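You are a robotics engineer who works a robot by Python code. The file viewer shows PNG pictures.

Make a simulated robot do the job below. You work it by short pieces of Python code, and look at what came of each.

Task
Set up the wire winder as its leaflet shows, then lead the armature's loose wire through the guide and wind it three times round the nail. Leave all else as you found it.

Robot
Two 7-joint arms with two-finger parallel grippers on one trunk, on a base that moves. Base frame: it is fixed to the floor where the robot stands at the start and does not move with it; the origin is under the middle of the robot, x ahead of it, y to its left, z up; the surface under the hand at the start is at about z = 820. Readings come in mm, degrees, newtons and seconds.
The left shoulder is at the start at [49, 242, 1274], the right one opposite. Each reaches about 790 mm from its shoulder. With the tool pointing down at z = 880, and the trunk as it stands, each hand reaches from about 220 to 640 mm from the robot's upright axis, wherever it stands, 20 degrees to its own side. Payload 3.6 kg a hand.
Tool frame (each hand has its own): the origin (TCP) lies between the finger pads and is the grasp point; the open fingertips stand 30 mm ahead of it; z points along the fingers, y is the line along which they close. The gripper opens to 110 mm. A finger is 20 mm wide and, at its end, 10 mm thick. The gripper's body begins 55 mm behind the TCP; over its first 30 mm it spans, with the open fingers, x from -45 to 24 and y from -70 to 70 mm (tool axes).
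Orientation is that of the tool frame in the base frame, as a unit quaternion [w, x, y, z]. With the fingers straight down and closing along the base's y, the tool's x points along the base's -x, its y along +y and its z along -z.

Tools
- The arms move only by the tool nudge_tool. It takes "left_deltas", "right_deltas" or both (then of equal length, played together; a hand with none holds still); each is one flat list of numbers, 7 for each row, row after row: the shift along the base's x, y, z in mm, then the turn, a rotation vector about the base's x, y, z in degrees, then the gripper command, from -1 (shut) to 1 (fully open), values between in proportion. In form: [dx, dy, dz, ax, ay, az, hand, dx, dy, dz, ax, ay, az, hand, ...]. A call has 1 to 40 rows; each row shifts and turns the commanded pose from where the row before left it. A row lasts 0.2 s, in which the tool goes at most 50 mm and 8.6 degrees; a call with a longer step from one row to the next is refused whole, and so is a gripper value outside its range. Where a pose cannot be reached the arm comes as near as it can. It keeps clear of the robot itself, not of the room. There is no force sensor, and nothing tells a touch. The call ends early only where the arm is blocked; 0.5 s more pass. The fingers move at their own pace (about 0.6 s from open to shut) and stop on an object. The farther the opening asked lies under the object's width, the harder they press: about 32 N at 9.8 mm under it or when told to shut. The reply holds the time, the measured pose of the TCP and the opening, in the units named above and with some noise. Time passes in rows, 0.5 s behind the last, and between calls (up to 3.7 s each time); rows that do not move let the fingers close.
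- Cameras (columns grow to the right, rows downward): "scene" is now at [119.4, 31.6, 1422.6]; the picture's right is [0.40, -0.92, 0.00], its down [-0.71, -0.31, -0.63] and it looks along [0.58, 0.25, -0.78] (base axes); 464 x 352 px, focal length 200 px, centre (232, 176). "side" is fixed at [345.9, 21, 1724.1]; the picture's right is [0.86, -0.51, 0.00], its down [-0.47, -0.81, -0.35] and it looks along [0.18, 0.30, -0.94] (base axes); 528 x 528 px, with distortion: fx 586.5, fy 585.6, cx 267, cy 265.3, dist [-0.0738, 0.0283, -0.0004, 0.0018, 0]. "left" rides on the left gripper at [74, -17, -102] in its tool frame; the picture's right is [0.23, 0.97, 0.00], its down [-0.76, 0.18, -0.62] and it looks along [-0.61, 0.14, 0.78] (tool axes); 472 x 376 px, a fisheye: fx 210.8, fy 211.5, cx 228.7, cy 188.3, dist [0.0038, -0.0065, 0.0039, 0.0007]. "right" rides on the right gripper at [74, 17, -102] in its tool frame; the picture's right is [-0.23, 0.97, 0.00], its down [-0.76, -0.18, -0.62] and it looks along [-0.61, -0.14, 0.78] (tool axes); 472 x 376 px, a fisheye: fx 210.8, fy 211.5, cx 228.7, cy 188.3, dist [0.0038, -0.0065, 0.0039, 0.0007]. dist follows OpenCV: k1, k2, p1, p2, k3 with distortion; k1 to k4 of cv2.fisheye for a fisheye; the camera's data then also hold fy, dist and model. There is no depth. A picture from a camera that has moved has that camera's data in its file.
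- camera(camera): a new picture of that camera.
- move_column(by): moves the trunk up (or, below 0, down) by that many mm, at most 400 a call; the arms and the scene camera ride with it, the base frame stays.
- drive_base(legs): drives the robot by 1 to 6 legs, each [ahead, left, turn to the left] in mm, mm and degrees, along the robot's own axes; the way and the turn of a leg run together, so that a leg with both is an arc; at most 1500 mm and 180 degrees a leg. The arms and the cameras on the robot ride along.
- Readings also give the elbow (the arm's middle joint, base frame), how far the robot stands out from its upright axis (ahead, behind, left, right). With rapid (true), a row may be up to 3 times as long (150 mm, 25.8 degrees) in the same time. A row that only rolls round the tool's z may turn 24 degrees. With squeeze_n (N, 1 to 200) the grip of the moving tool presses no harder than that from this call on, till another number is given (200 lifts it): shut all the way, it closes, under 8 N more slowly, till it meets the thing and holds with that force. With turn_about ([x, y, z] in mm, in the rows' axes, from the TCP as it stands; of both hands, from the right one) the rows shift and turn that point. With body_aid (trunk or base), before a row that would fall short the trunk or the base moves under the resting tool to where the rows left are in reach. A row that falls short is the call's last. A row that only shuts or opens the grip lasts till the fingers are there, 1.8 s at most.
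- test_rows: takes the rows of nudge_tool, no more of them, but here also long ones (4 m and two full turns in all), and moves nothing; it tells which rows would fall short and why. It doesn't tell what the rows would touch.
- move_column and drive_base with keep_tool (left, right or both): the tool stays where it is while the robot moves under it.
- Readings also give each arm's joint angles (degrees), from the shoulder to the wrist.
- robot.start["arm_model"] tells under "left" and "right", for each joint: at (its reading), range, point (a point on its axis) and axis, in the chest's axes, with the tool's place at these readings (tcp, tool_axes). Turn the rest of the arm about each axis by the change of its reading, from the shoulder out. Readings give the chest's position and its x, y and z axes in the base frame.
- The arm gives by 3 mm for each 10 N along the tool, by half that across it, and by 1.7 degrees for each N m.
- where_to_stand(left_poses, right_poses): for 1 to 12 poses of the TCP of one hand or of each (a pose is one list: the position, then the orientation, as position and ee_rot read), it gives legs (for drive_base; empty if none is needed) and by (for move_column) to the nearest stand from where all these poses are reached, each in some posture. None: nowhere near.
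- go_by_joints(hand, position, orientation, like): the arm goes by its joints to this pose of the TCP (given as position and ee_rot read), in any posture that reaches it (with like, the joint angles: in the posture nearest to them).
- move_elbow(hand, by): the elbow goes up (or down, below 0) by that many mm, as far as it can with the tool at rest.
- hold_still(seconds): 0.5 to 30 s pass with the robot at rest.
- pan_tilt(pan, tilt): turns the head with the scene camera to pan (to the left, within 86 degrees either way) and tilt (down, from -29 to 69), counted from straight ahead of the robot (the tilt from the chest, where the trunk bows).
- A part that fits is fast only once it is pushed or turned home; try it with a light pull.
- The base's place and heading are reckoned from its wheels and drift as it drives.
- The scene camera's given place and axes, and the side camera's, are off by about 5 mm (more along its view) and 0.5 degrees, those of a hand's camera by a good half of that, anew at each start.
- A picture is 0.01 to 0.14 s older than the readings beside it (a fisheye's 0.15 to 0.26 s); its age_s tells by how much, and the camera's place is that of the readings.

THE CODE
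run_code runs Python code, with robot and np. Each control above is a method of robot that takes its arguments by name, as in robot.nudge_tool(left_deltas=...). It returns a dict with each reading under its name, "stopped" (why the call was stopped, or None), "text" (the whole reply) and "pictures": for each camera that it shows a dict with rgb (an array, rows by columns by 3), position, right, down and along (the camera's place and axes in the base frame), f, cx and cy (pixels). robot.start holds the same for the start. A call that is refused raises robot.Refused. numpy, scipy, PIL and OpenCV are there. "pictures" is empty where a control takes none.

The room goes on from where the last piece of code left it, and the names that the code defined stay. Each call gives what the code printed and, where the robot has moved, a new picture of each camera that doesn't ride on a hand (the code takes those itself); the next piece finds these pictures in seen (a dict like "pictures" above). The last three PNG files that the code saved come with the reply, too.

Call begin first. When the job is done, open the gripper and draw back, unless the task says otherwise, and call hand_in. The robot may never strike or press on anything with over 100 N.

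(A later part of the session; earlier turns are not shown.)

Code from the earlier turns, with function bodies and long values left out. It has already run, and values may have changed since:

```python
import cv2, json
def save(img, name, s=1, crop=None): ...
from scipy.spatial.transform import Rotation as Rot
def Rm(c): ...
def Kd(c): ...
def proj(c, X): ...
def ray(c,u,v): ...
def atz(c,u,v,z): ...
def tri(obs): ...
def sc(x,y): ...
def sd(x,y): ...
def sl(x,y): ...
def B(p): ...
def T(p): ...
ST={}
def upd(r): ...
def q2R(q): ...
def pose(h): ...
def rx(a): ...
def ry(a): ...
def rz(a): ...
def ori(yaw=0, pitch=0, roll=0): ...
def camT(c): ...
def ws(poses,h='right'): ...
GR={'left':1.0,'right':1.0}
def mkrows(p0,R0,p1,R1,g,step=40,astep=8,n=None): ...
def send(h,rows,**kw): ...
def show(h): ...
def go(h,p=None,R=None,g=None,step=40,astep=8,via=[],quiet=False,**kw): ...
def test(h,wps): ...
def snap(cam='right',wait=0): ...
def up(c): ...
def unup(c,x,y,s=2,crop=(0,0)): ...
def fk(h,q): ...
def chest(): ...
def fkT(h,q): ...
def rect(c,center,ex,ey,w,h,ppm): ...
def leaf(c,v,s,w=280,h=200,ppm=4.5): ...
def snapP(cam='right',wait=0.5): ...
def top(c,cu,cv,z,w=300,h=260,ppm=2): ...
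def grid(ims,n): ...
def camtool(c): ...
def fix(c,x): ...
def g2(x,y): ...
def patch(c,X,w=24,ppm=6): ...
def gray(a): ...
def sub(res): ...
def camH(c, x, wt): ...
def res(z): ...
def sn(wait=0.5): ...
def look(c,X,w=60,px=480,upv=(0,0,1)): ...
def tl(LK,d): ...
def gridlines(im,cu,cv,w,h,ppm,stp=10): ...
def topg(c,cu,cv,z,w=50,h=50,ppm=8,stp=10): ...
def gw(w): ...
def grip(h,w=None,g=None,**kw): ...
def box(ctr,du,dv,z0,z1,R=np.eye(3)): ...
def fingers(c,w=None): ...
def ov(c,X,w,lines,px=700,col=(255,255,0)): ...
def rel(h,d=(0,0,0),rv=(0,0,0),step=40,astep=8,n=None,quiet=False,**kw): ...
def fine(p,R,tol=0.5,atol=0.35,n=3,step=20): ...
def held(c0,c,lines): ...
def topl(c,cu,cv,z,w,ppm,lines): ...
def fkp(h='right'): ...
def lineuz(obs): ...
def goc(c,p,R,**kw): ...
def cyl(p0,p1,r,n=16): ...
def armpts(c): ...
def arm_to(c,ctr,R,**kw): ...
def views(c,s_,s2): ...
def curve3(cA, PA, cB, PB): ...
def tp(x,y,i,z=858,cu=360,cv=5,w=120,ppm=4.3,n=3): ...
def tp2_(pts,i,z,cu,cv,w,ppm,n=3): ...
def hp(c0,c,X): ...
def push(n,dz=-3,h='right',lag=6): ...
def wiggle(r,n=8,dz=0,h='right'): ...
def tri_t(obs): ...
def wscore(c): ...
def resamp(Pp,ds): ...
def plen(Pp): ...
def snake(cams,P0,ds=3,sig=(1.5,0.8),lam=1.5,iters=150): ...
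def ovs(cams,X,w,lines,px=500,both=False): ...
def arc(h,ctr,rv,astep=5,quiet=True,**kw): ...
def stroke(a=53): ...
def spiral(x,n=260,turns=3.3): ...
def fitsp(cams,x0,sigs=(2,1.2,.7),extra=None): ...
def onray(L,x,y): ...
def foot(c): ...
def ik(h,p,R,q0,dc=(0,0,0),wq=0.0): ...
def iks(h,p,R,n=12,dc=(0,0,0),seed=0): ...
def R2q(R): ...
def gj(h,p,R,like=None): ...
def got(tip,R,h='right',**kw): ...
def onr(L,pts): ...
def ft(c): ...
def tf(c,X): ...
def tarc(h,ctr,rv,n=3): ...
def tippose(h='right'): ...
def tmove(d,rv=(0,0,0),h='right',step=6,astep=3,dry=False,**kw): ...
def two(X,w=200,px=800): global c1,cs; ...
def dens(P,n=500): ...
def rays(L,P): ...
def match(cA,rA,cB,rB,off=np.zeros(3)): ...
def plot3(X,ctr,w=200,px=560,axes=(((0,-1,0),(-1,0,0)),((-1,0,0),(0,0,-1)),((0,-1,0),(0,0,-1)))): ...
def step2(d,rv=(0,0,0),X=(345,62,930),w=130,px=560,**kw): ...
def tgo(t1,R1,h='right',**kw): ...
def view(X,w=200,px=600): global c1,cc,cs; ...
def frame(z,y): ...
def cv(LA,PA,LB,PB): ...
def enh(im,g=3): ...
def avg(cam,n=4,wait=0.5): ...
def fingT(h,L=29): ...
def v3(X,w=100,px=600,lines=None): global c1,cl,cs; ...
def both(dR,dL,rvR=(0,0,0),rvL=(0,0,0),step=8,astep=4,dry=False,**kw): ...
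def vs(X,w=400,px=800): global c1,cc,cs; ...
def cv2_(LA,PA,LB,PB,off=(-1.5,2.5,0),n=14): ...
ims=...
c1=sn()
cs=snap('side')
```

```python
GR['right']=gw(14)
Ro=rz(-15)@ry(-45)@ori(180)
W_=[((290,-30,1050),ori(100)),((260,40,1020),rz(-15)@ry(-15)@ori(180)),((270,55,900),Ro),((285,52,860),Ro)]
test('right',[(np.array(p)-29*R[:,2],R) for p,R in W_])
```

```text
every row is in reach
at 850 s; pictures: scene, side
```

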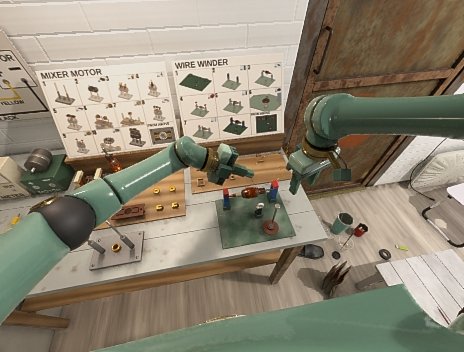

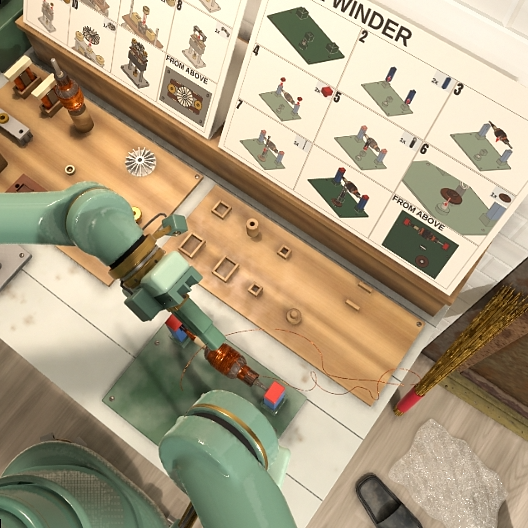

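```python
from scipy.spatial import cKDTree
def boxp(x,y,z,d=3):
    g=[np.linspace(a,b,max(2,int(np.ceil((b-a)/d))+1)) for a,b in (x,y,z)]
    P=np.stack(np.meshgrid(*g,indexing='ij'),-1); m=np.zeros(P.shape[:3],bool); m[[0,-1]]=1; m[:,[0,-1]]=1; m[:,:,[0,-1]]=1
    return P[m]
def cylp(a,b,r,d=2):
    a=np.array(a,float); b=np.array(b,float); F=frame(b-a,(0.3,0.5,0.81)); th=np.linspace(0,2*np.pi,max(8,int(2*np.pi*r/d)),endpoint=False)
    ring=np.cos(th)[:,None]*F[:,0]+np.sin(th)[:,None]*F[:,1]
    P=[a+(b-a)*t+r*ring for t in np.linspace(0,1,max(2,int(np.linalg.norm(b-a)/d)))]
    P+=[e+rr*ring for e in (a,b) for rr in np.arange(0,r,d)]
    return np.vstack(P)
def gripP(h,w):
    s=1 if h=='right' else -1; P=[]
    for sg in (1,-1):
        f=np.vstack([boxp((-10,10),(w/2,w/2+10),(10,30),2),boxp((-12,12),(w/2,w/2+16),(-55,10),3)]); f[:,1]*=sg; P.append(f)
    P+=[boxp((-26,26),(-72,72),(-115,-55),4),boxp((-46,-26),(-25,25),(-115,-55),4),boxp((55,98),(s*17-20,s*17+20),(-135,-88),4),boxp((20,70),(-12,25),(-160,-115),5),cylp((0,0,-115),(0,0,-240),50,6)]
    return np.vstack(P)
NAIL=np.array([306.5,-10.3]); EYE=np.array([363.2,17.3,894.5])
SC={'nail':np.vstack([cylp((*NAIL,850),(*NAIL,975),3.5),cylp((*NAIL,974),(*NAIL,978),8)]),'disc':np.vstack([cylp((*NAIL,835),(*NAIL,845),27),cylp((*NAIL,845),(*NAIL,856),13)]),
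 'guide':np.vstack([cylp(EYE-[3.5,0,0],EYE+[3.5,0,0],13),boxp((355,371),(9,26),(828,883),2)]),
 'arm':np.vstack([cylp((423,5,892.3),(423,69,892.3),20),cylp((423,-19,892.3),(423,110,892.3),11),cylp((423,-50,892.3),(423,-19,892.3),4)]),
 'posts':np.vstack([boxp((408,438),(v-13,v+13),(828,923),3) for v in (122,-51)]),'table':np.vstack([boxp((243,520),(-170,400),(821,821.1),5),boxp((270,460),(-88,158),(828,828.1),4)])}
SCT={k:cKDTree(v) for k,v in SC.items()}
def clr(h,tip,R,w=None,other=None):
    w=ST[h+'_grip_width'] if w is None else w
    P=np.array(tip,float)-29*R[:,2]+gripP(h,w)@R.T
    out={k:float(t.query(P)[0].min()) for k,t in SCT.items()}
    o='left' if h=='right' else 'right'
    t2,R2,w2=(*tippose(o),ST[o+'_grip_width']) if other is None else other
    out['hand']=float(cKDTree(np.array(t2)-29*R2[:,2]+gripP(o,w2)@R2.T).query(P)[0].min())
    return out
def clrpath(h,wps,w=None,n=6,other=None):
    t0,R0=tippose(h)
    for t1,R1 in wps:
        t1=np.array(t1,float); rv=Rot.from_matrix(R1@R0.T).as_rotvec(); m={}
        for i in range(1,n+1):
            for k,v in clr(h,t0+(t1-t0)*i/n,Rot.from_rotvec(rv*i/n).as_matrix()@R0,w,other).items(): m[k]=min(m.get(k,1e9),v)
        print(np.round(t1),{k:round(v) for k,v in m.items()}); t0,R0=t1,R1
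clrpath('right',W_,14)
```

```text
[ 290.  -30. 1050.] {'nail': 61, 'disc': 178, 'guide': 146, 'arm': 165, 'posts': 134, 'table': 205, 'hand': 97}
[ 260.   40. 1020.] {'nail': 60, 'disc': 170, 'guide': 143, 'arm': 173, 'posts': 161, 'table': 189, 'hand': 93}
[270.  55. 900.] {'nail': 45, 'disc': 63, 'guide': 85, 'arm': 122, 'posts': 132, 'table': 64, 'hand': 115}
[285.  52. 860.] {'nail': 44, 'disc': 29, 'guide': 67, 'arm': 109, 'posts': 119, 'table': 24, 'hand': 122}
at 850 s; pictures: none, as the robot has not moved
```

```python
tgo(*W_[0],step=25,astep=7); tgo(*W_[1],step=25,astep=7); tgo(*W_[2],step=20,astep=6)
c1=sn(); cs=snap('side')
save(c1,'c.png',2)
LK=[look(c,(380,30,940),170,800) for c in (c1,cs)]
save(np.hstack([l[0] for l in LK]),'b.png')
```

```text
right p [ 290.72  -29.01 1077.  ] yaw,pitch,roll [100.13  -0.16   0.3 ] w 14.1 j [89.9, 53.2, -94.9, 124.5, 116.1, -102.8, 3.5]
tip [ 290.59  -29.12 1048.  ]
right p [ 252.04   41.82 1048.8 ] yaw,pitch,roll [164.95 -15.21  -0.11] w 14.1 j [83.3, 39.0, -98.4, 136.5, 96.6, -112.1, -29.3]
tip [ 259.4    39.9  1020.82]
right p [250.58  60.46 921.4 ] yaw,pitch,roll [165.07 -44.9    0.07] w 14.1 j [63.4, 23.8, -120.0, 123.2, 55.4, -131.1, -3.3]
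tip [270.35  55.15 900.86]
at 858 s; pictures: scene, side, c.png, b.png
```

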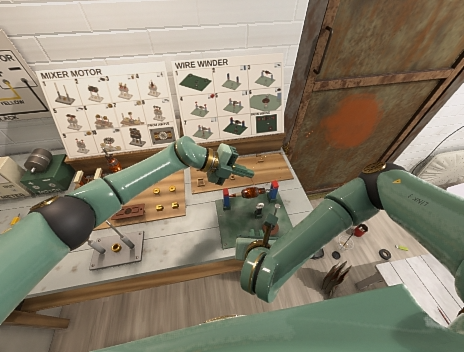

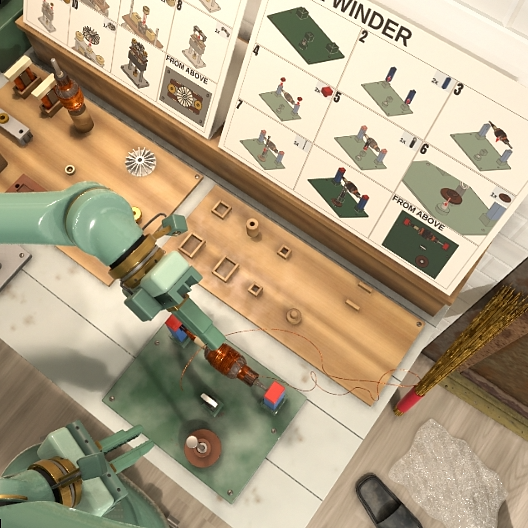

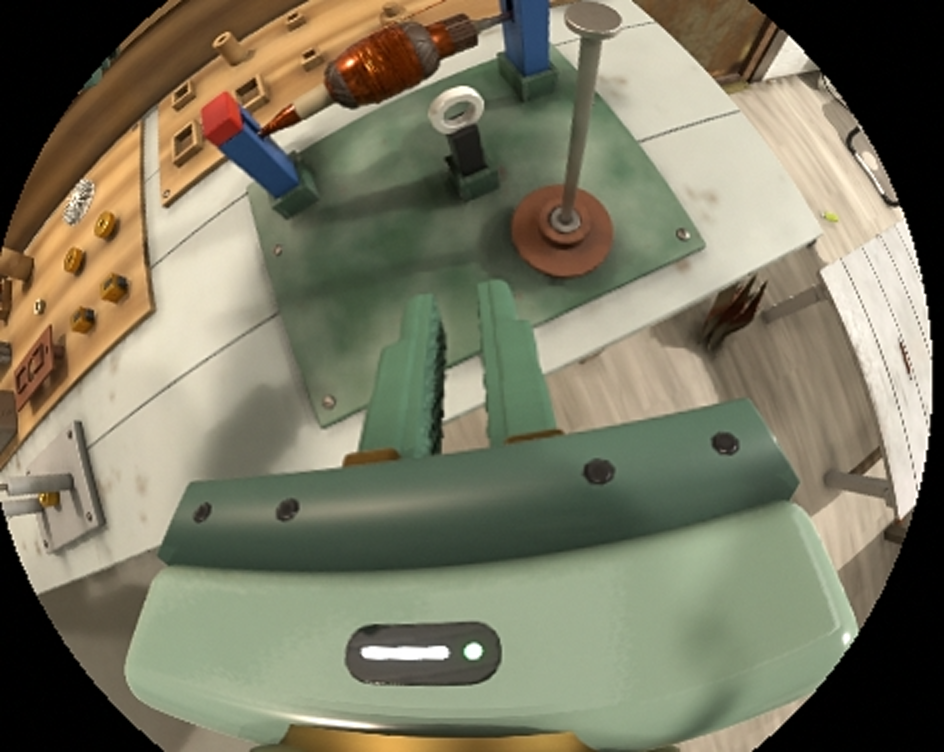

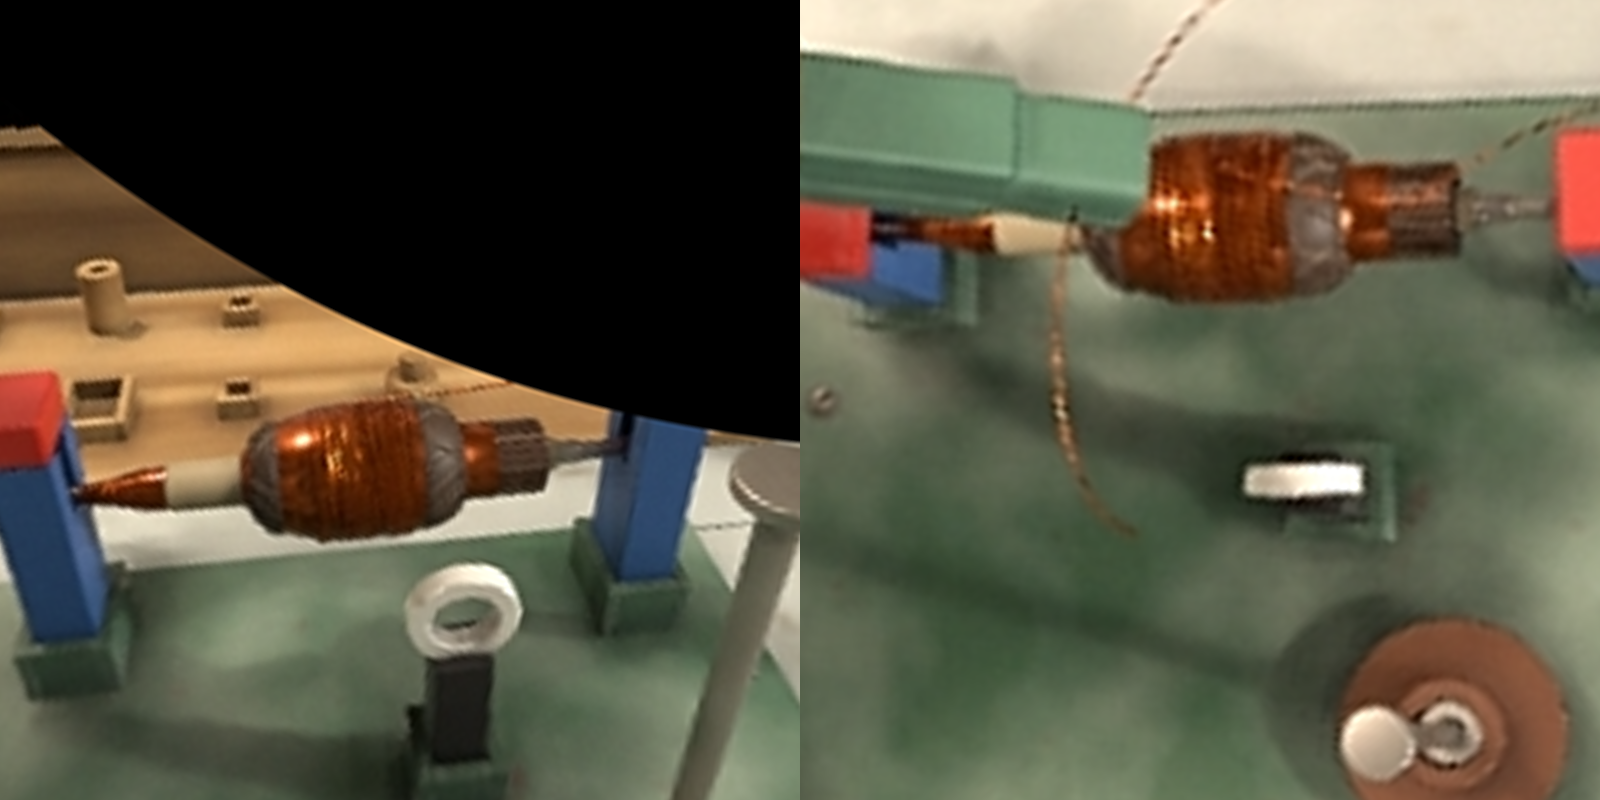

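```python
Ro=rz(-15)@ry(-56)@ori(180)
clrpath('right',[((300,55,862),Ro)]); tgo((300,55,862),Ro,dry=True)
tgo((300,55,862),Ro,step=15)
tmove((15,-10,-30),h='left',step=10)
c1=sn(); cs=snap('side')
LK=[look(c,(385,25,925),130,800) for c in (c1,cs)]
save(np.hstack([l[0] for l in LK]),'b.png'); print(c1['position'])
```

```text
[300.  55. 862.] {'nail': 44, 'disc': 27, 'guide': 54, 'arm': 95, 'posts': 105, 'table': 25, 'hand': 129}
every row is in reach
right p [277.2   61.05 878.  ] yaw,pitch,roll [165.24 -55.77   0.68] w 14.1 j [59.0, 18.5, -125.2, 108.1, 43.7, -129.2, -0.9]
tip [300.3   54.61 861.69]
left p [440.23  51.23 973.2 ] yaw,pitch,roll [-177.51   13.7    60.31] w 0.0 j [61.2, -3.2, -73.7, 38.0, -75.4, 60.6, 3.0]
tip [437.93  25.92 959.24]
[229.94  58.1  995.47]
at 861 s; pictures: scene, side, b.png
```

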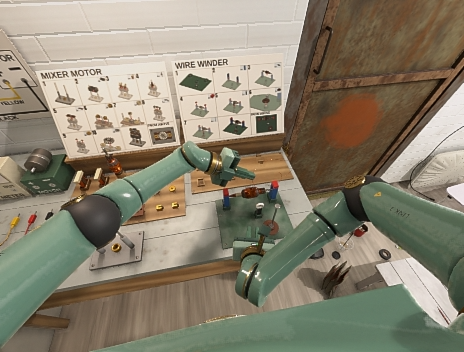

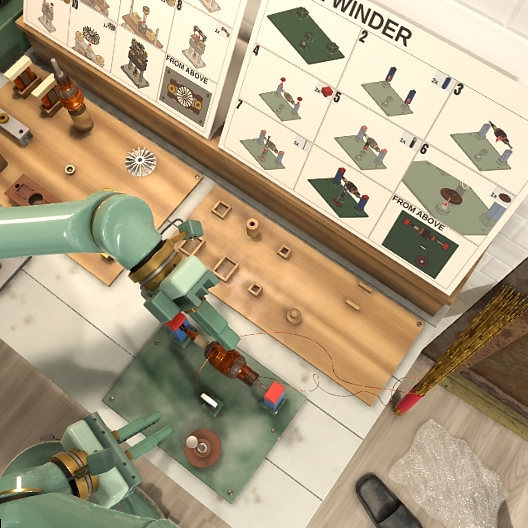

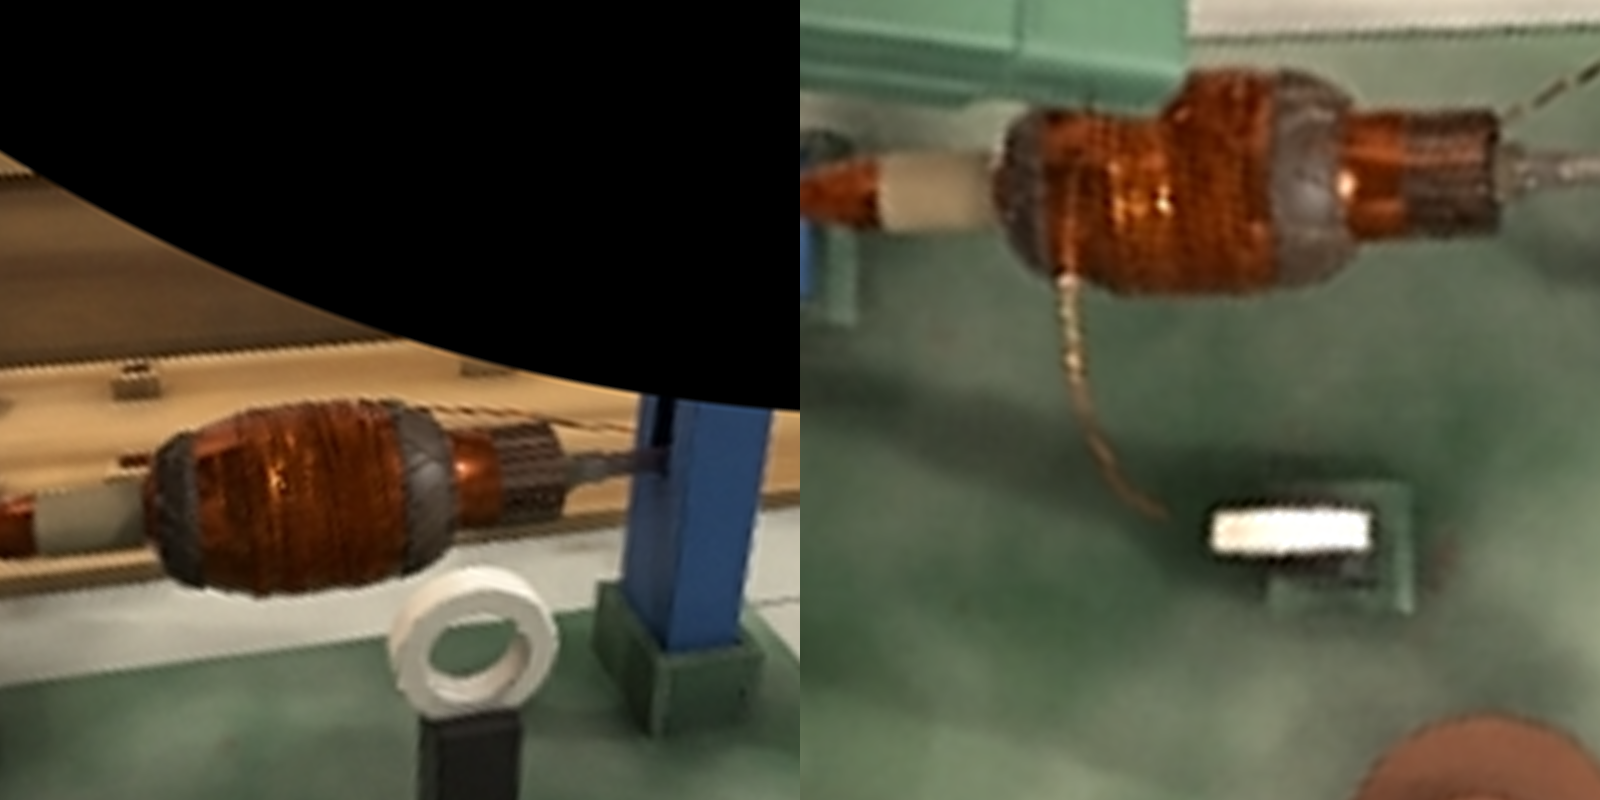

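```python
t,R=tippose('left'); clrpath('left',[(t+[0,5,-15],ry(-25)@R)])
tmove((0,5,-15),(0,-25,0),h='left')
c1=sn(); cs=snap('side')
LK=[look(c,(385,25,925),130,800) for c in (c1,cs)]
save(np.hstack([l[0] for l in LK]),'b.png')
```

```text
[438.  31. 944.] {'nail': 117, 'disc': 136, 'guide': 70, 'arm': 21, 'posts': 1, 'table': 89, 'hand': 118}
left p [433.18  56.38 959.4 ] yaw,pitch,roll [-177.33  -11.25   61.71] w 0.0 j [54.7, 5.2, -74.0, 57.6, -82.6, 38.2, 1.0]
tip [437.05  31.   945.92]
at 863 s; pictures: scene, side, b.png
```

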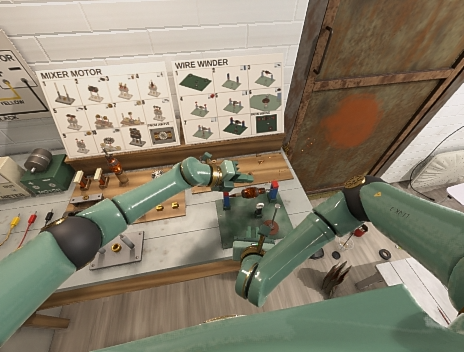

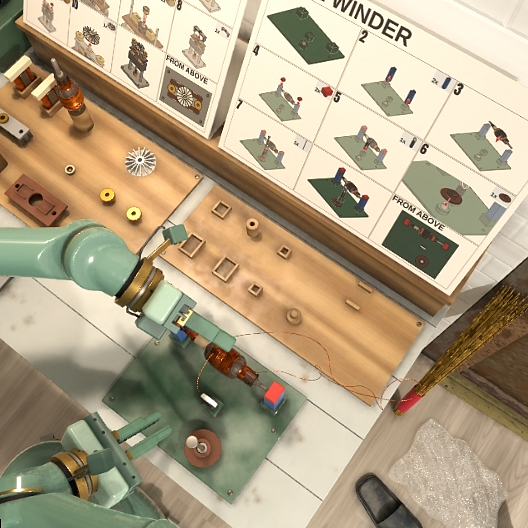

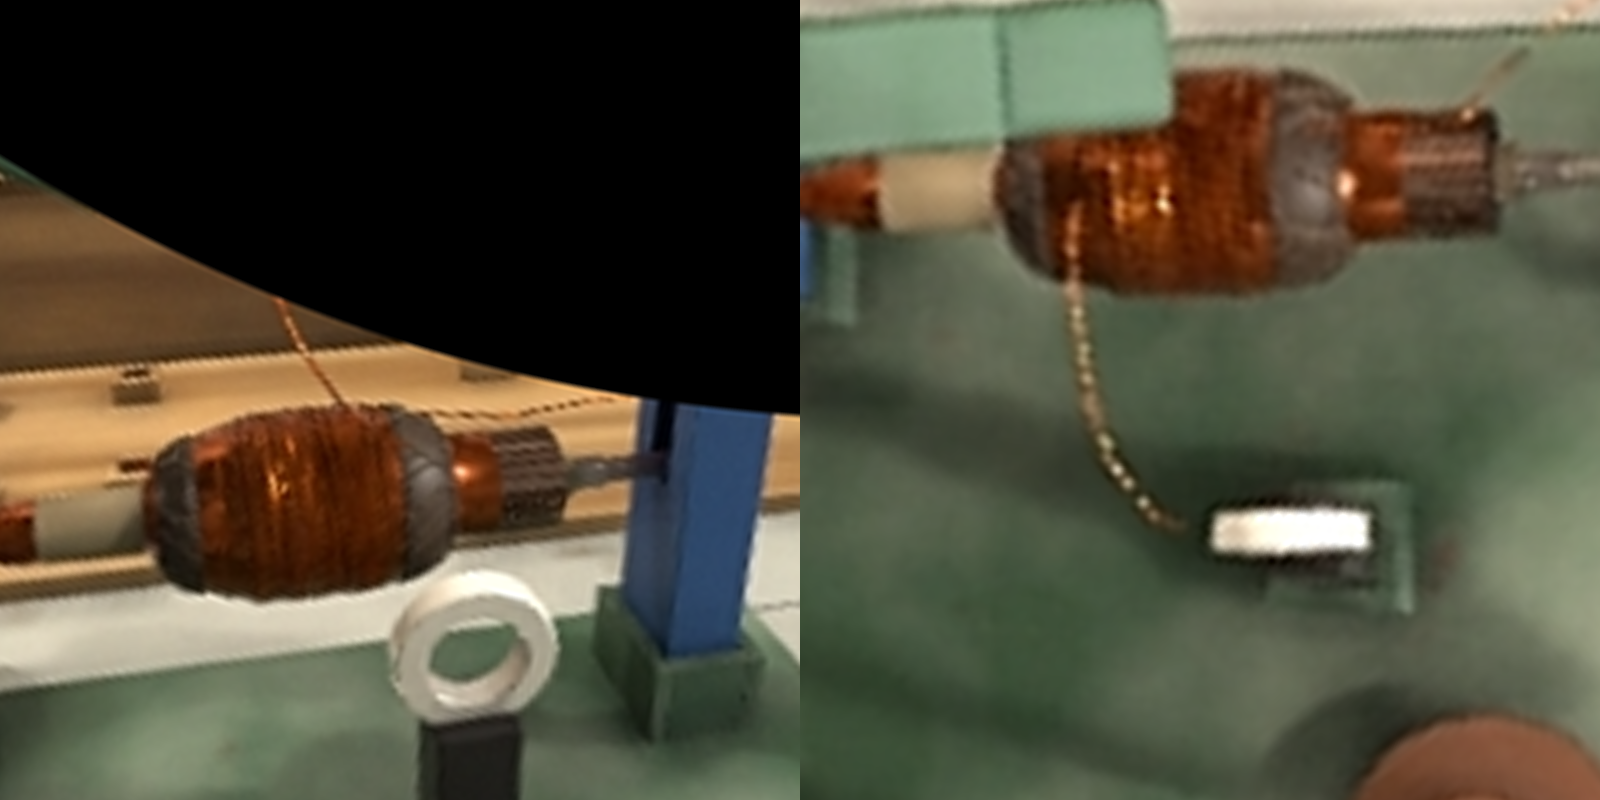

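```python
tmove((0,0,20),h='left',step=10)
t,R=tippose('left'); R2=rx(30)@R; print(R2[:,2])
clrpath('left',[(t,R2)]); tmove((0,0,0),(30,0,0),h='left',dry=True)
cs=snap('side'); c1=sn()
save(np.hstack([look(c,(423,110,890),140,700)[0] for c in (c1,cs)]),'b.png')
```

```text
left p [433.    56.46 977.8 ] yaw,pitch,roll [-177.32  -11.1    61.62] w 0.0 j [56.8, 6.9, -75.4, 61.8, -84.4, 37.4, 6.9]
tip [436.84  31.1  964.28]
[ 0.13 -0.52 -0.84]
[437.  31. 964.] {'nail': 108, 'disc': 150, 'guide': 79, 'arm': 42, 'posts': 23, 'table': 118, 'hand': 119}
every row is in reach
at 865 s; pictures: scene, side, b.png
```

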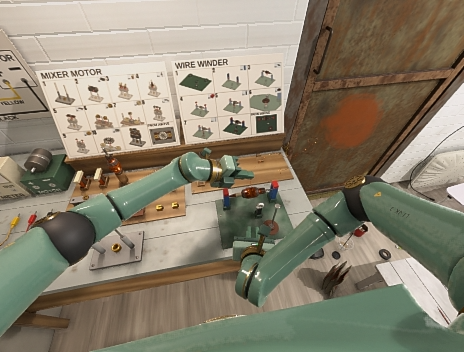

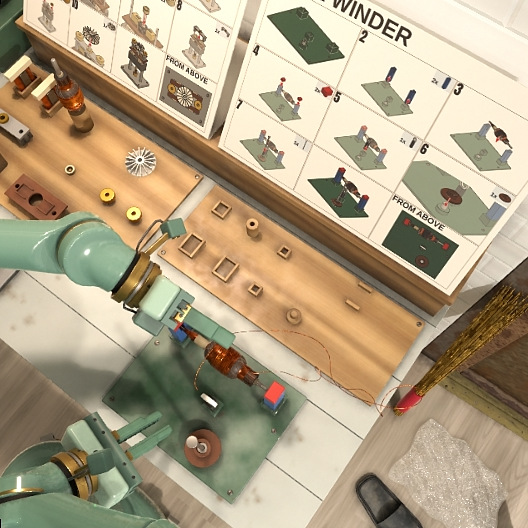

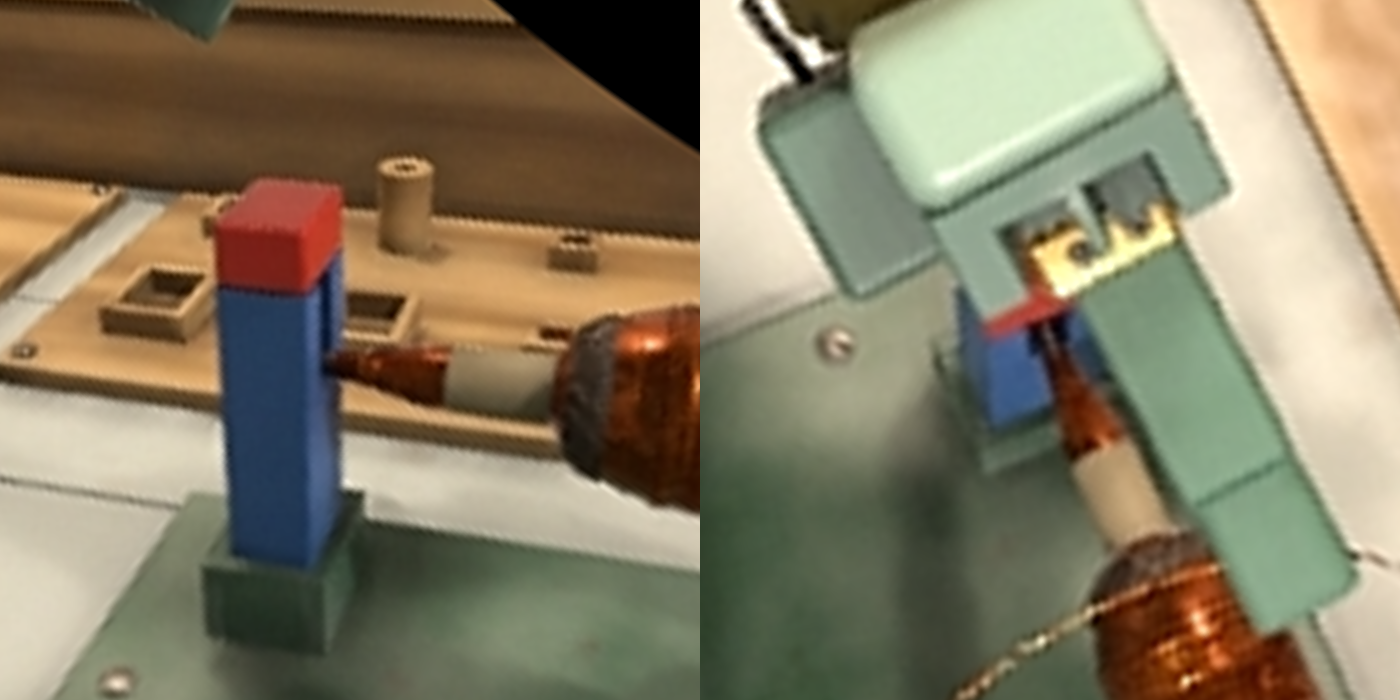

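```python
print(tippose('left')); print(tippose('right'))
```

```text
(array([436.79,  30.99, 964.3 ]), array([[ 0.98, -0.15,  0.13],
       [ 0.04, -0.48, -0.88],
       [ 0.2 ,  0.86, -0.47]]))
(array([299.45,  54.4 , 860.92]), array([[ 0.54, -0.26,  0.8 ],
       [-0.14, -0.97, -0.22],
       [ 0.83,  0.  , -0.56]]))
at 865 s; pictures: none, as the robot has not moved
```

```python
t,R=tippose('left')
clrpath('left',[(t,rx(30)@R)])
tmove((0,0,0),(30,0,0),h='left')
v3((395,20,930),160,640)
```

```text
[437.  31. 964.] {'nail': 108, 'disc': 150, 'guide': 79, 'arm': 42, 'posts': 23, 'table': 118, 'hand': 119}
left p [433.12  46.21 989.9 ] yaw,pitch,roll [176.49 -11.15  30.95] w 0.0 j [77.5, -2.0, -97.7, 60.3, -105.7, 51.7, 40.1]
tip [437.    31.03 965.5 ]
at 868 s; pictures: scene, side, b.png
```

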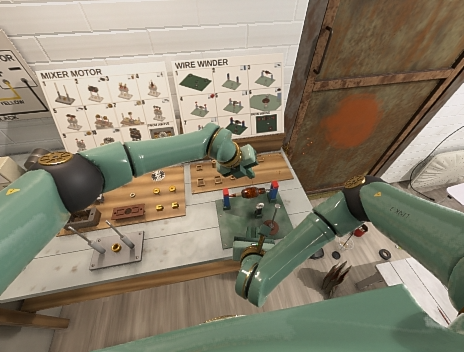

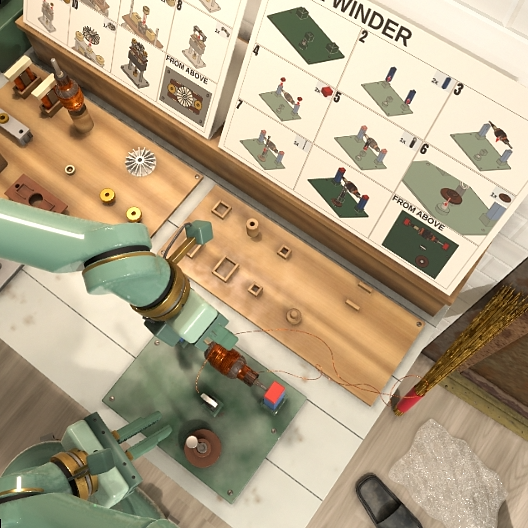

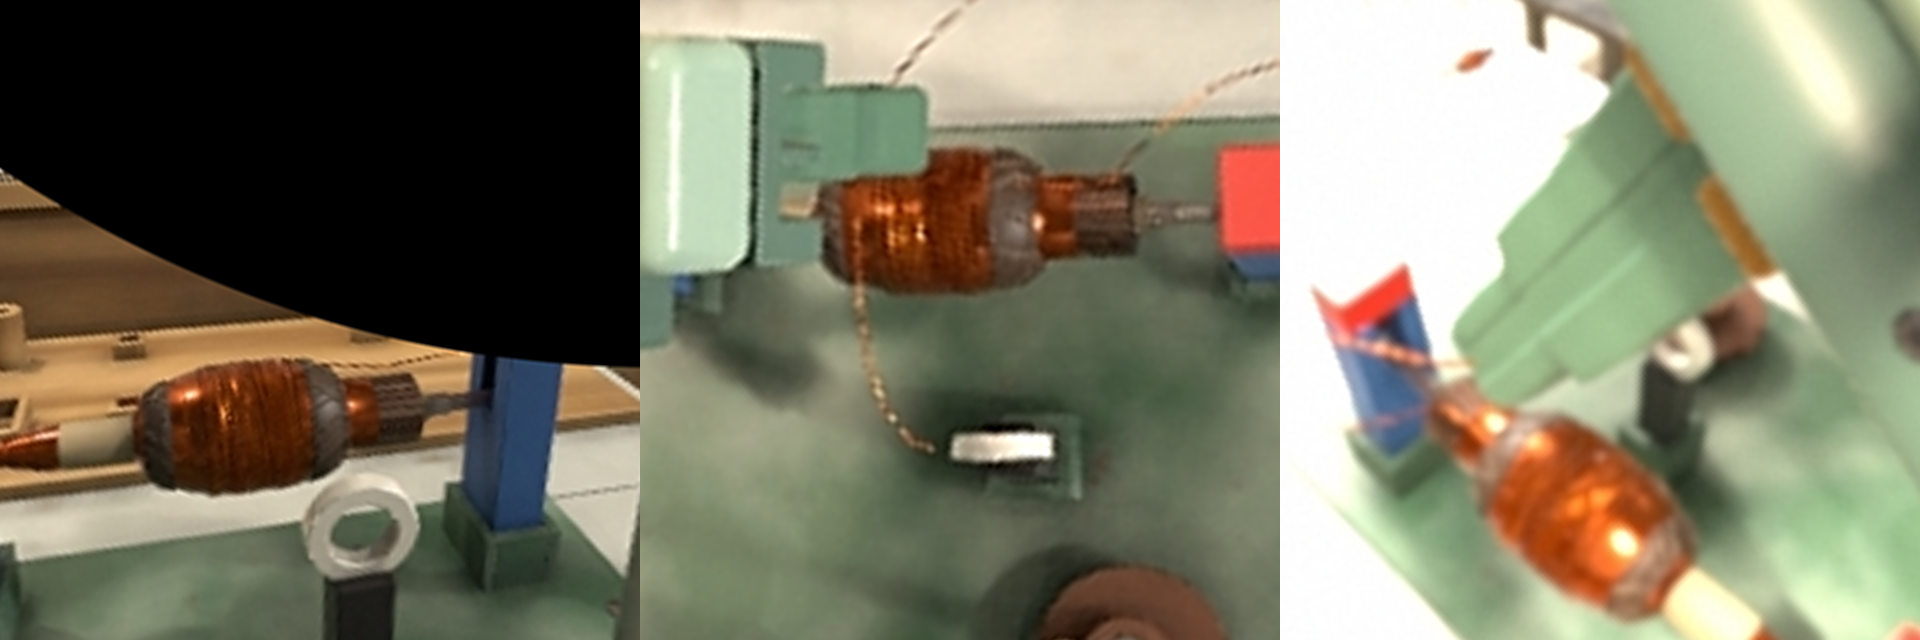

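```python
Rn=rz(-15)@ry(-70)@ori(180)
clrpath('right',[((315,55,878),Rn)])
tgo((315,55,878),Rn,dry=True)
print(robot.start['arm_model']['right'] if False else '')
import json
am=robot.start['arm_model']['right']
print([ (j['range']) for j in am['joints']] if 'joints' in am else am.keys())
```

```text
[315.  55. 878.] {'nail': 44, 'disc': 26, 'guide': 42, 'arm': 80, 'posts': 93, 'table': 27, 'hand': 124}
every row is in reach

dict_keys(['at', 'range', 'point', 'axis', 'slides', 'tcp', 'tool_axes'])
at 868 s; pictures: scene, side
```

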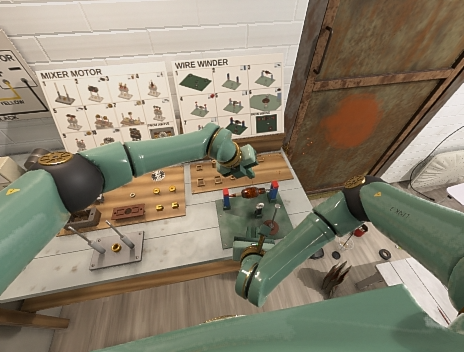

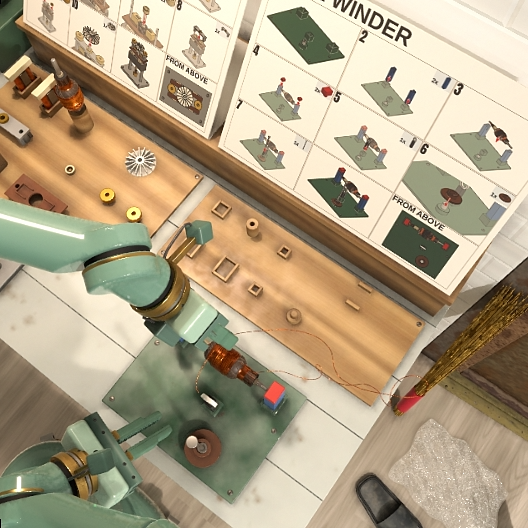

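```python
print(am['range'])
tgo((305,55,880),Rn)
two((395,25,930),130,800)
```

```text
[[-66.0, 170.0], [-23.0, 147.0], [-147.0, 147.0], [2.0, 144.0], [-164.0, 164.0], [-164.0, 164.0], [-172.0, 172.0]]
right p [279.17  63.91 889.3 ] yaw,pitch,roll [163.98 -70.1   -0.78] w 14.1 j [51.5, 17.9, -122.6, 103.1, 37.5, -144.7, 5.7]
tip [305.49  56.76 879.43]
at 870 s; pictures: scene, side, b.png
```

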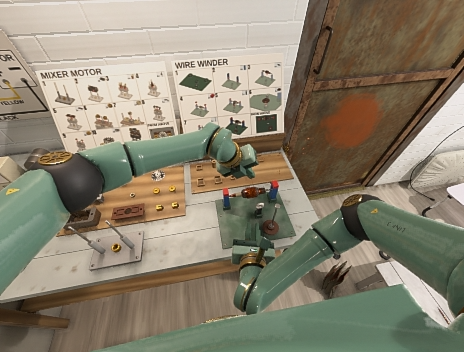

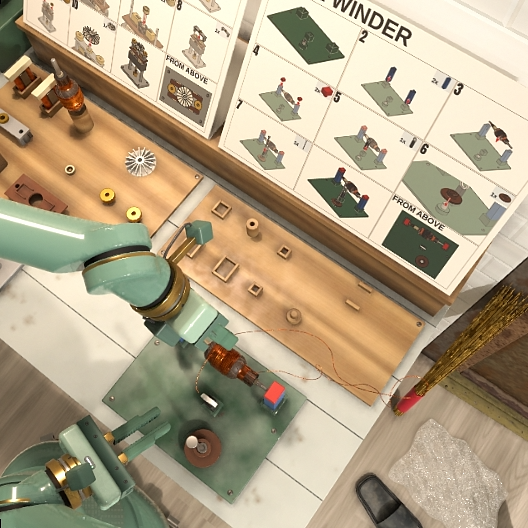

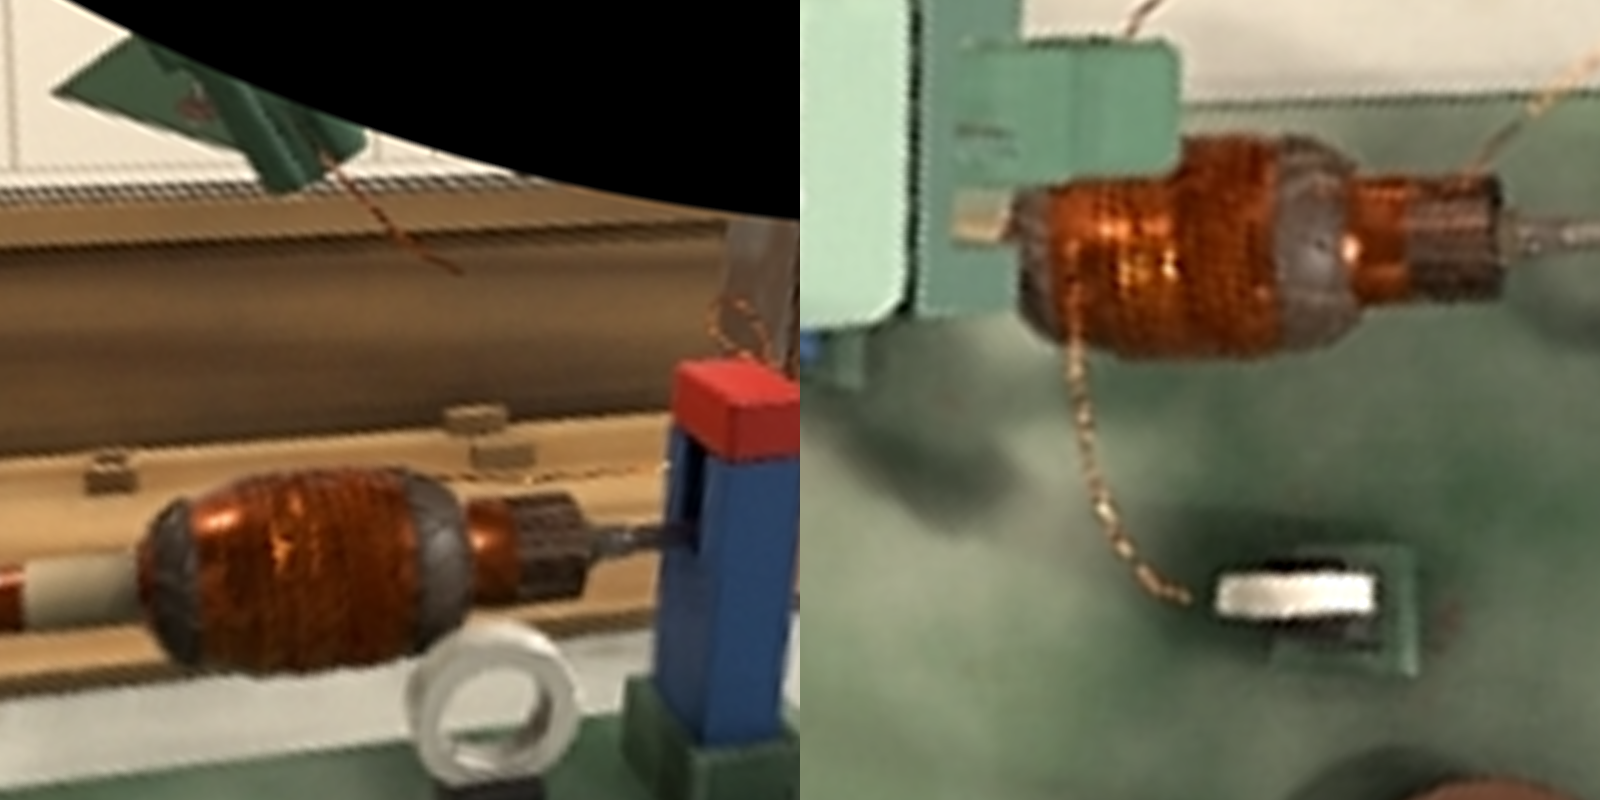

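```python
X0=(395,25,930)
LK=[look(c,X0,130,800) for c in (c1,cs)]
tl(LK,{'tip':[(0,462,272),(1,390,600)],'eye':[(0,498,713),(1,497,595)]})
W=cv2_(LK[0],[(325,160),(350,190),(380,215),(405,240),(432,260),(462,272)],LK[1],[(272,230),(274,300),(277,380),(287,450),(305,510),(330,560),(360,588),(392,601)],n=10)
print(W)
print(fingT('left'))
```

```text
tip [361.52  22.71 957.78] [array([ 1.6, -0.1]), array([-0.5, -0.7])]
eye [365.12  15.81 888.66] [array([0.4, 0. ]), array([-0.1, -0.2])]
[[383.55  38.3  970.28]
 [378.92  37.46 968.52]
 [374.52  36.25 967.2 ]
 [370.52  34.88 966.06]
 [367.35  33.46 964.79]
 [365.04  32.06 963.26]
 [363.22  30.53 961.71]
 [361.7   28.75 960.35]
 [360.49  26.69 959.25]
 [359.66  24.37 958.48]]
[array([[442.69,  45.59, 991.71],
       [446.52,  30.42, 967.3 ],
       [426.93,  31.63, 963.47],
       [423.1 ,  46.8 , 987.89]]), array([[442.69,  45.59, 991.71],
       [446.52,  30.42, 967.3 ],
       [426.93,  31.63, 963.47],
       [423.1 ,  46.8 , 987.89]])]
at 870 s; pictures: none, as the robot has not moved
```

```python
def rayp(L,x,y,ax,val,off=(0,0,0)):
    c=L[1](0,0)[0]; p=onray(L,x,y); d=p-c['position']; return c['position']+np.array(off)+d*(val-c['position'][ax]-off[ax])/d[ax]
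print(rayp(LK[0],325,160,0,426), rayp(LK[0],318,150,0,426))
for x,y in [(272,230),(274,300),(277,380),(287,450),(305,510),(330,560),(360,588),(392,601)]:
    print(rayp(LK[1],x,y,2,965,(-1.5,2.5,0)))
save(np.hstack([look(c1,(385,33,965),50,800)[0],look(cs,(390,33,965),90,800)[0]]),'b.png')
```

```text
[426.    31.7  964.92] [426.    32.9  966.68]
[417.41  41.58 965.  ]
[406.39  41.24 965.  ]
[393.83  40.73 965.  ]
[382.86  39.12 965.  ]
[373.46  36.25 965.  ]
[365.64  32.28 965.  ]
[361.25  27.54 965.  ]
[359.2  22.5 965. ]
at 870 s; pictures: b.png
```

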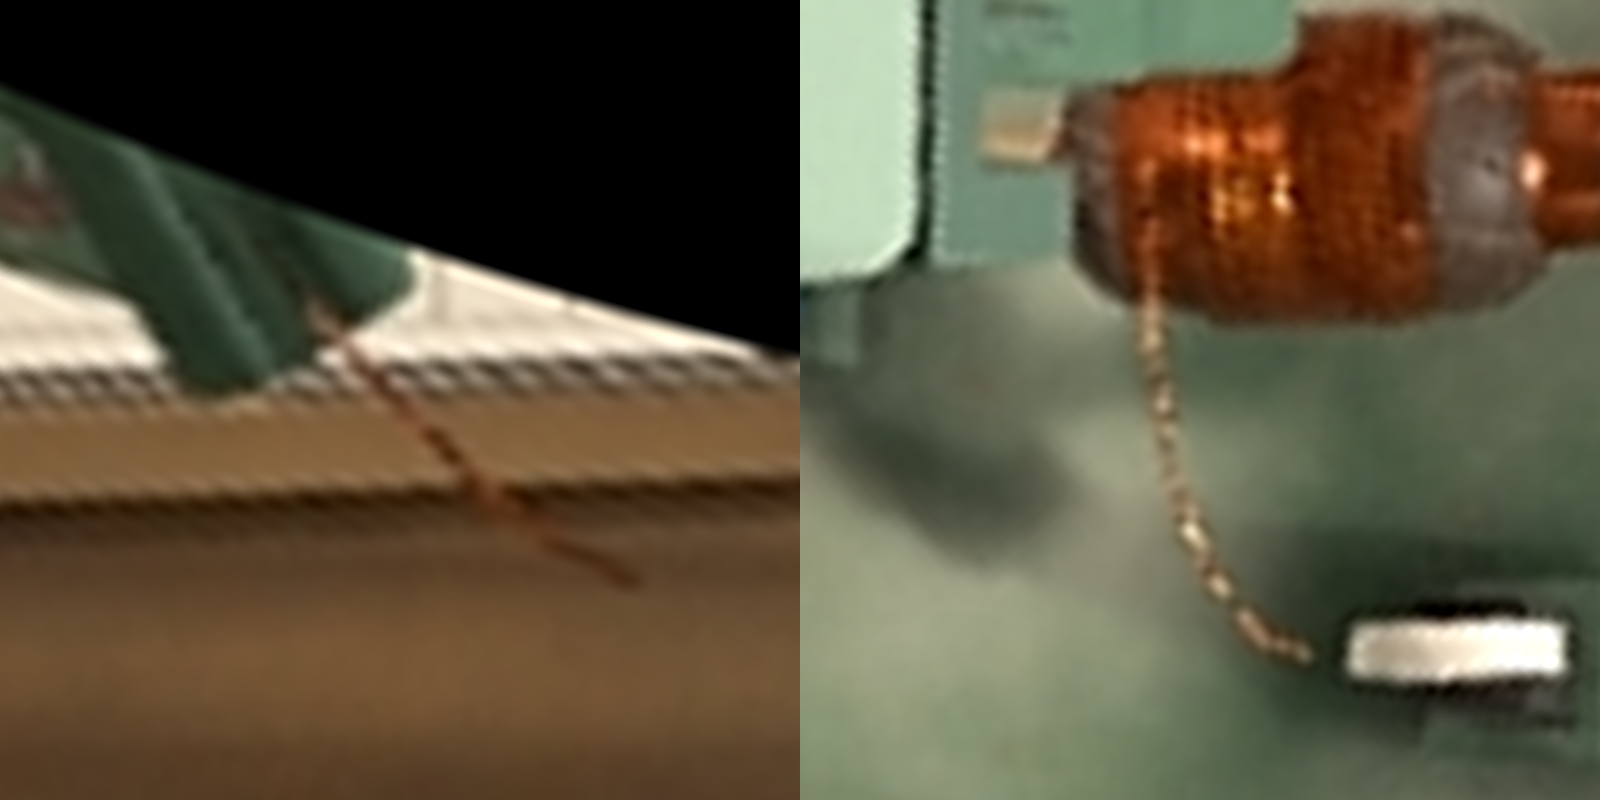

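```python
tL,RL=tippose('left')
EX=np.array([424.5,41,978.]); ex_t=RL.T@(EX-tL); print(ex_t)
d_t=RL.T@np.array([-0.98,0,-0.19]); d_t/=np.linalg.norm(d_t); print(d_t)
for yaw in (0,-10,-20):
  for pit in (-12,-17,-22):
    for roll in (0,15):
        R=rz(yaw)@ry(pit)@rx(roll)@RL; d=R@d_t; out=[]
        for s in (76,60,45,30,20):   # wire length from finger edge to eye centre
            tip=EYE-d*s-R@ex_t; c=clr('left',tip,R)
            out.append((round(c['arm']),round(c['guide']),round(c['posts'])))
        tip=EYE-d*76-R@ex_t
        print(yaw,pit,roll,'desc',round(np.degrees(np.arcsin(-d[2]))),np.round(tip),out)
```

```text
[-10.17  -0.27 -17.46]
[-1.    0.05  0.03]
0 -12 0 desc 23 [448.   7. 914.] [(3, 66, 15), (0, 50, 10), (0, 35, 11), (0, 20, 10), (0, 10, 11)]
0 -12 15 desc 23 [448.   7. 912.] [(2, 66, 36), (0, 50, 34), (0, 35, 34), (0, 20, 34), (0, 10, 34)]
0 -17 0 desc 28 [446.   7. 922.] [(6, 65, 19), (0, 49, 15), (0, 34, 15), (0, 19, 15), (0, 9, 15)]
0 -17 15 desc 28 [446.   7. 919.] [(6, 65, 36), (0, 49, 35), (0, 34, 36), (0, 19, 36), (0, 9, 37)]
0 -22 0 desc 33 [443.   7. 929.] [(10, 64, 23), (0, 48, 20), (0, 33, 20), (0, 18, 20), (0, 8, 20)]
0 -22 15 desc 33 [444.   7. 926.] [(10, 64, 36), (0, 48, 35), (0, 33, 36), (0, 18, 37), (0, 8, 37)]
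-10 -12 0 desc 23 [445.  -7. 914.] [(3, 65, 16), (0, 49, 9), (0, 34, 5), (0, 19, 5), (0, 9, 5)]
-10 -12 15 desc 23 [445.  -7. 912.] [(2, 65, 21), (0, 49, 22), (0, 34, 25), (0, 19, 28), (0, 9, 30)]
-10 -17 0 desc 28 [443.  -7. 922.] [(6, 64, 20), (0, 48, 12), (0, 33, 7), (1, 18, 8), (0, 8, 8)]
-10 -17 15 desc 28 [443.  -7. 919.] [(5, 64, 21), (1, 48, 22), (0, 33, 25), (0, 18, 28), (0, 8, 31)]
-10 -22 0 desc 33 [440.  -6. 929.] [(10, 64, 24), (1, 48, 15), (0, 33, 11), (1, 18, 11), (1, 8, 11)]
-10 -22 15 desc 33 [441.  -7. 926.] [(10, 64, 22), (1, 48, 23), (0, 33, 26), (1, 18, 28), (0, 8, 31)]
-20 -12 0 desc 23 [439. -21. 914.] [(7, 64, 7), (1, 48, 11), (0, 33, 9), (0, 18, 3), (1, 8, 4)]
-20 -12 15 desc 23 [440. -21. 912.] [(6, 64, 6), (0, 48, 10), (0, 33, 15), (1, 18, 21), (0, 8, 25)]
-20 -17 0 desc 28 [437. -20. 922.] [(12, 64, 9), (1, 48, 11), (1, 33, 10), (1, 18, 4), (2, 8, 4)]
-20 -17 15 desc 28 [438. -21. 919.] [(12, 63, 6), (1, 47, 10), (0, 32, 16), (0, 18, 21), (0, 8, 27)]
-20 -22 0 desc 33 [435. -19. 929.] [(16, 63, 14), (6, 47, 14), (2, 32, 10), (3, 17, 5), (3, 7, 6)]
-20 -22 15 desc 33 [436. -20. 926.] [(16, 63, 10), (6, 47, 11), (1, 32, 16), (1, 17, 22), (1, 7, 28)]
at 870 s; pictures: none, as the robot has not moved
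```

```python
up=75
Rp=rx(20)@rz(0)@ry(-65)@ori(180); print(Rp)
tL,RL=tippose('left')
oth=(tL+[0,0,up],RL,0)
wps=[((280,60,960),Rn),((280,60,1040),Rn),((335,33,1050),Rp),((390,33,1040),Rp)]
clrpath('right',wps,w=40,other=oth)
test('right',[(np.array(t)-29*R[:,2],R) for t,R in wps])
for t,R in wps[-2:]:
    print(ik('right',np.array(t)-29*R[:,2],R,np.array(ST['right_joint angles'])))
tmove((0,0,up),h='left',dry=True)
```

```text
[[ 0.42 -0.    0.91]
 [-0.31 -0.94  0.14]
 [ 0.85 -0.34 -0.4 ]]
[280.  60. 960.] {'nail': 35, 'disc': 40, 'guide': 59, 'arm': 92, 'posts': 98, 'table': 56, 'hand': 152}
[ 280.   60. 1040.] {'nail': 42, 'disc': 116, 'guide': 106, 'arm': 137, 'posts': 131, 'table': 135, 'hand': 101}
[ 335.   33. 1050.] {'nail': 56, 'disc': 175, 'guide': 127, 'arm': 146, 'posts': 140, 'table': 202, 'hand': 56}
[ 390.   33. 1040.] {'nail': 51, 'disc': 170, 'guide': 115, 'arm': 114, 'posts': 110, 'table': 193, 'hand': 27}
right hand would fall short: row 1, 2, 3 (row 1: the arm would meet the robot's body; short by 12.0 mm and 0.0 degrees; another posture of the arm reaches the last pose; with body_aid the robot looks for a place from which the rows are in reach)
(array([  69.19,   49.19, -112.45,  141.78,   13.68, -104.78,  -25.15]), np.float64(0.01381722886256345))
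(array([ 62.59,  49.59, -99.06, 131.81,  11.24, -89.64, -37.49]), np.float64(0.006451213632260106))
every row is in reach
at 870 s; pictures: scene, side
```

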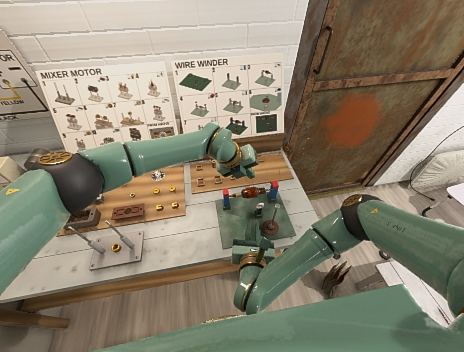

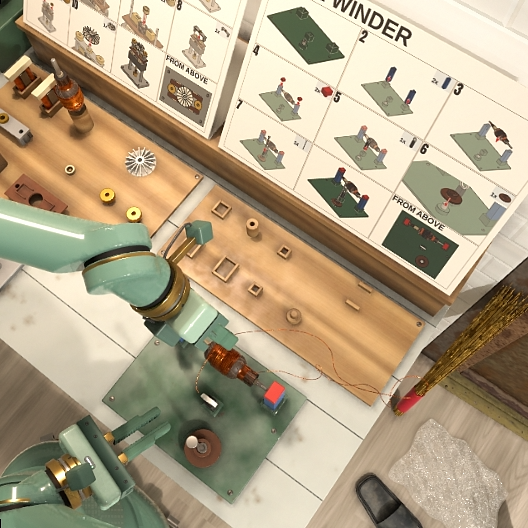

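```python
dL=np.array([25,0,65])
oth=(tL+dL,RL,0)
wps=[((318,62,920),Rn),((330,62,1010),Rn),((355,33,1040),Rp),((415,33,1030),Rp)]
clrpath('right',wps,w=14,other=oth)
test('right',[(np.array(t)-29*R[:,2],R) for t,R in wps])
tmove(dL,h='left',dry=True)
```

```text
[318.  62. 920.] {'nail': 47, 'disc': 41, 'guide': 50, 'arm': 83, 'posts': 88, 'table': 49, 'hand': 162}
[ 330.   62. 1010.] {'nail': 46, 'disc': 82, 'guide': 55, 'arm': 87, 'posts': 88, 'table': 97, 'hand': 96}
[ 355.   33. 1040.] {'nail': 51, 'disc': 155, 'guide': 104, 'arm': 124, 'posts': 116, 'table': 176, 'hand': 66}
[ 415.   33. 1030.] {'nail': 41, 'disc': 160, 'guide': 114, 'arm': 103, 'posts': 109, 'table': 187, 'hand': 27}
every row is in reach
every row is in reach
at 870 s; pictures: scene, side
```

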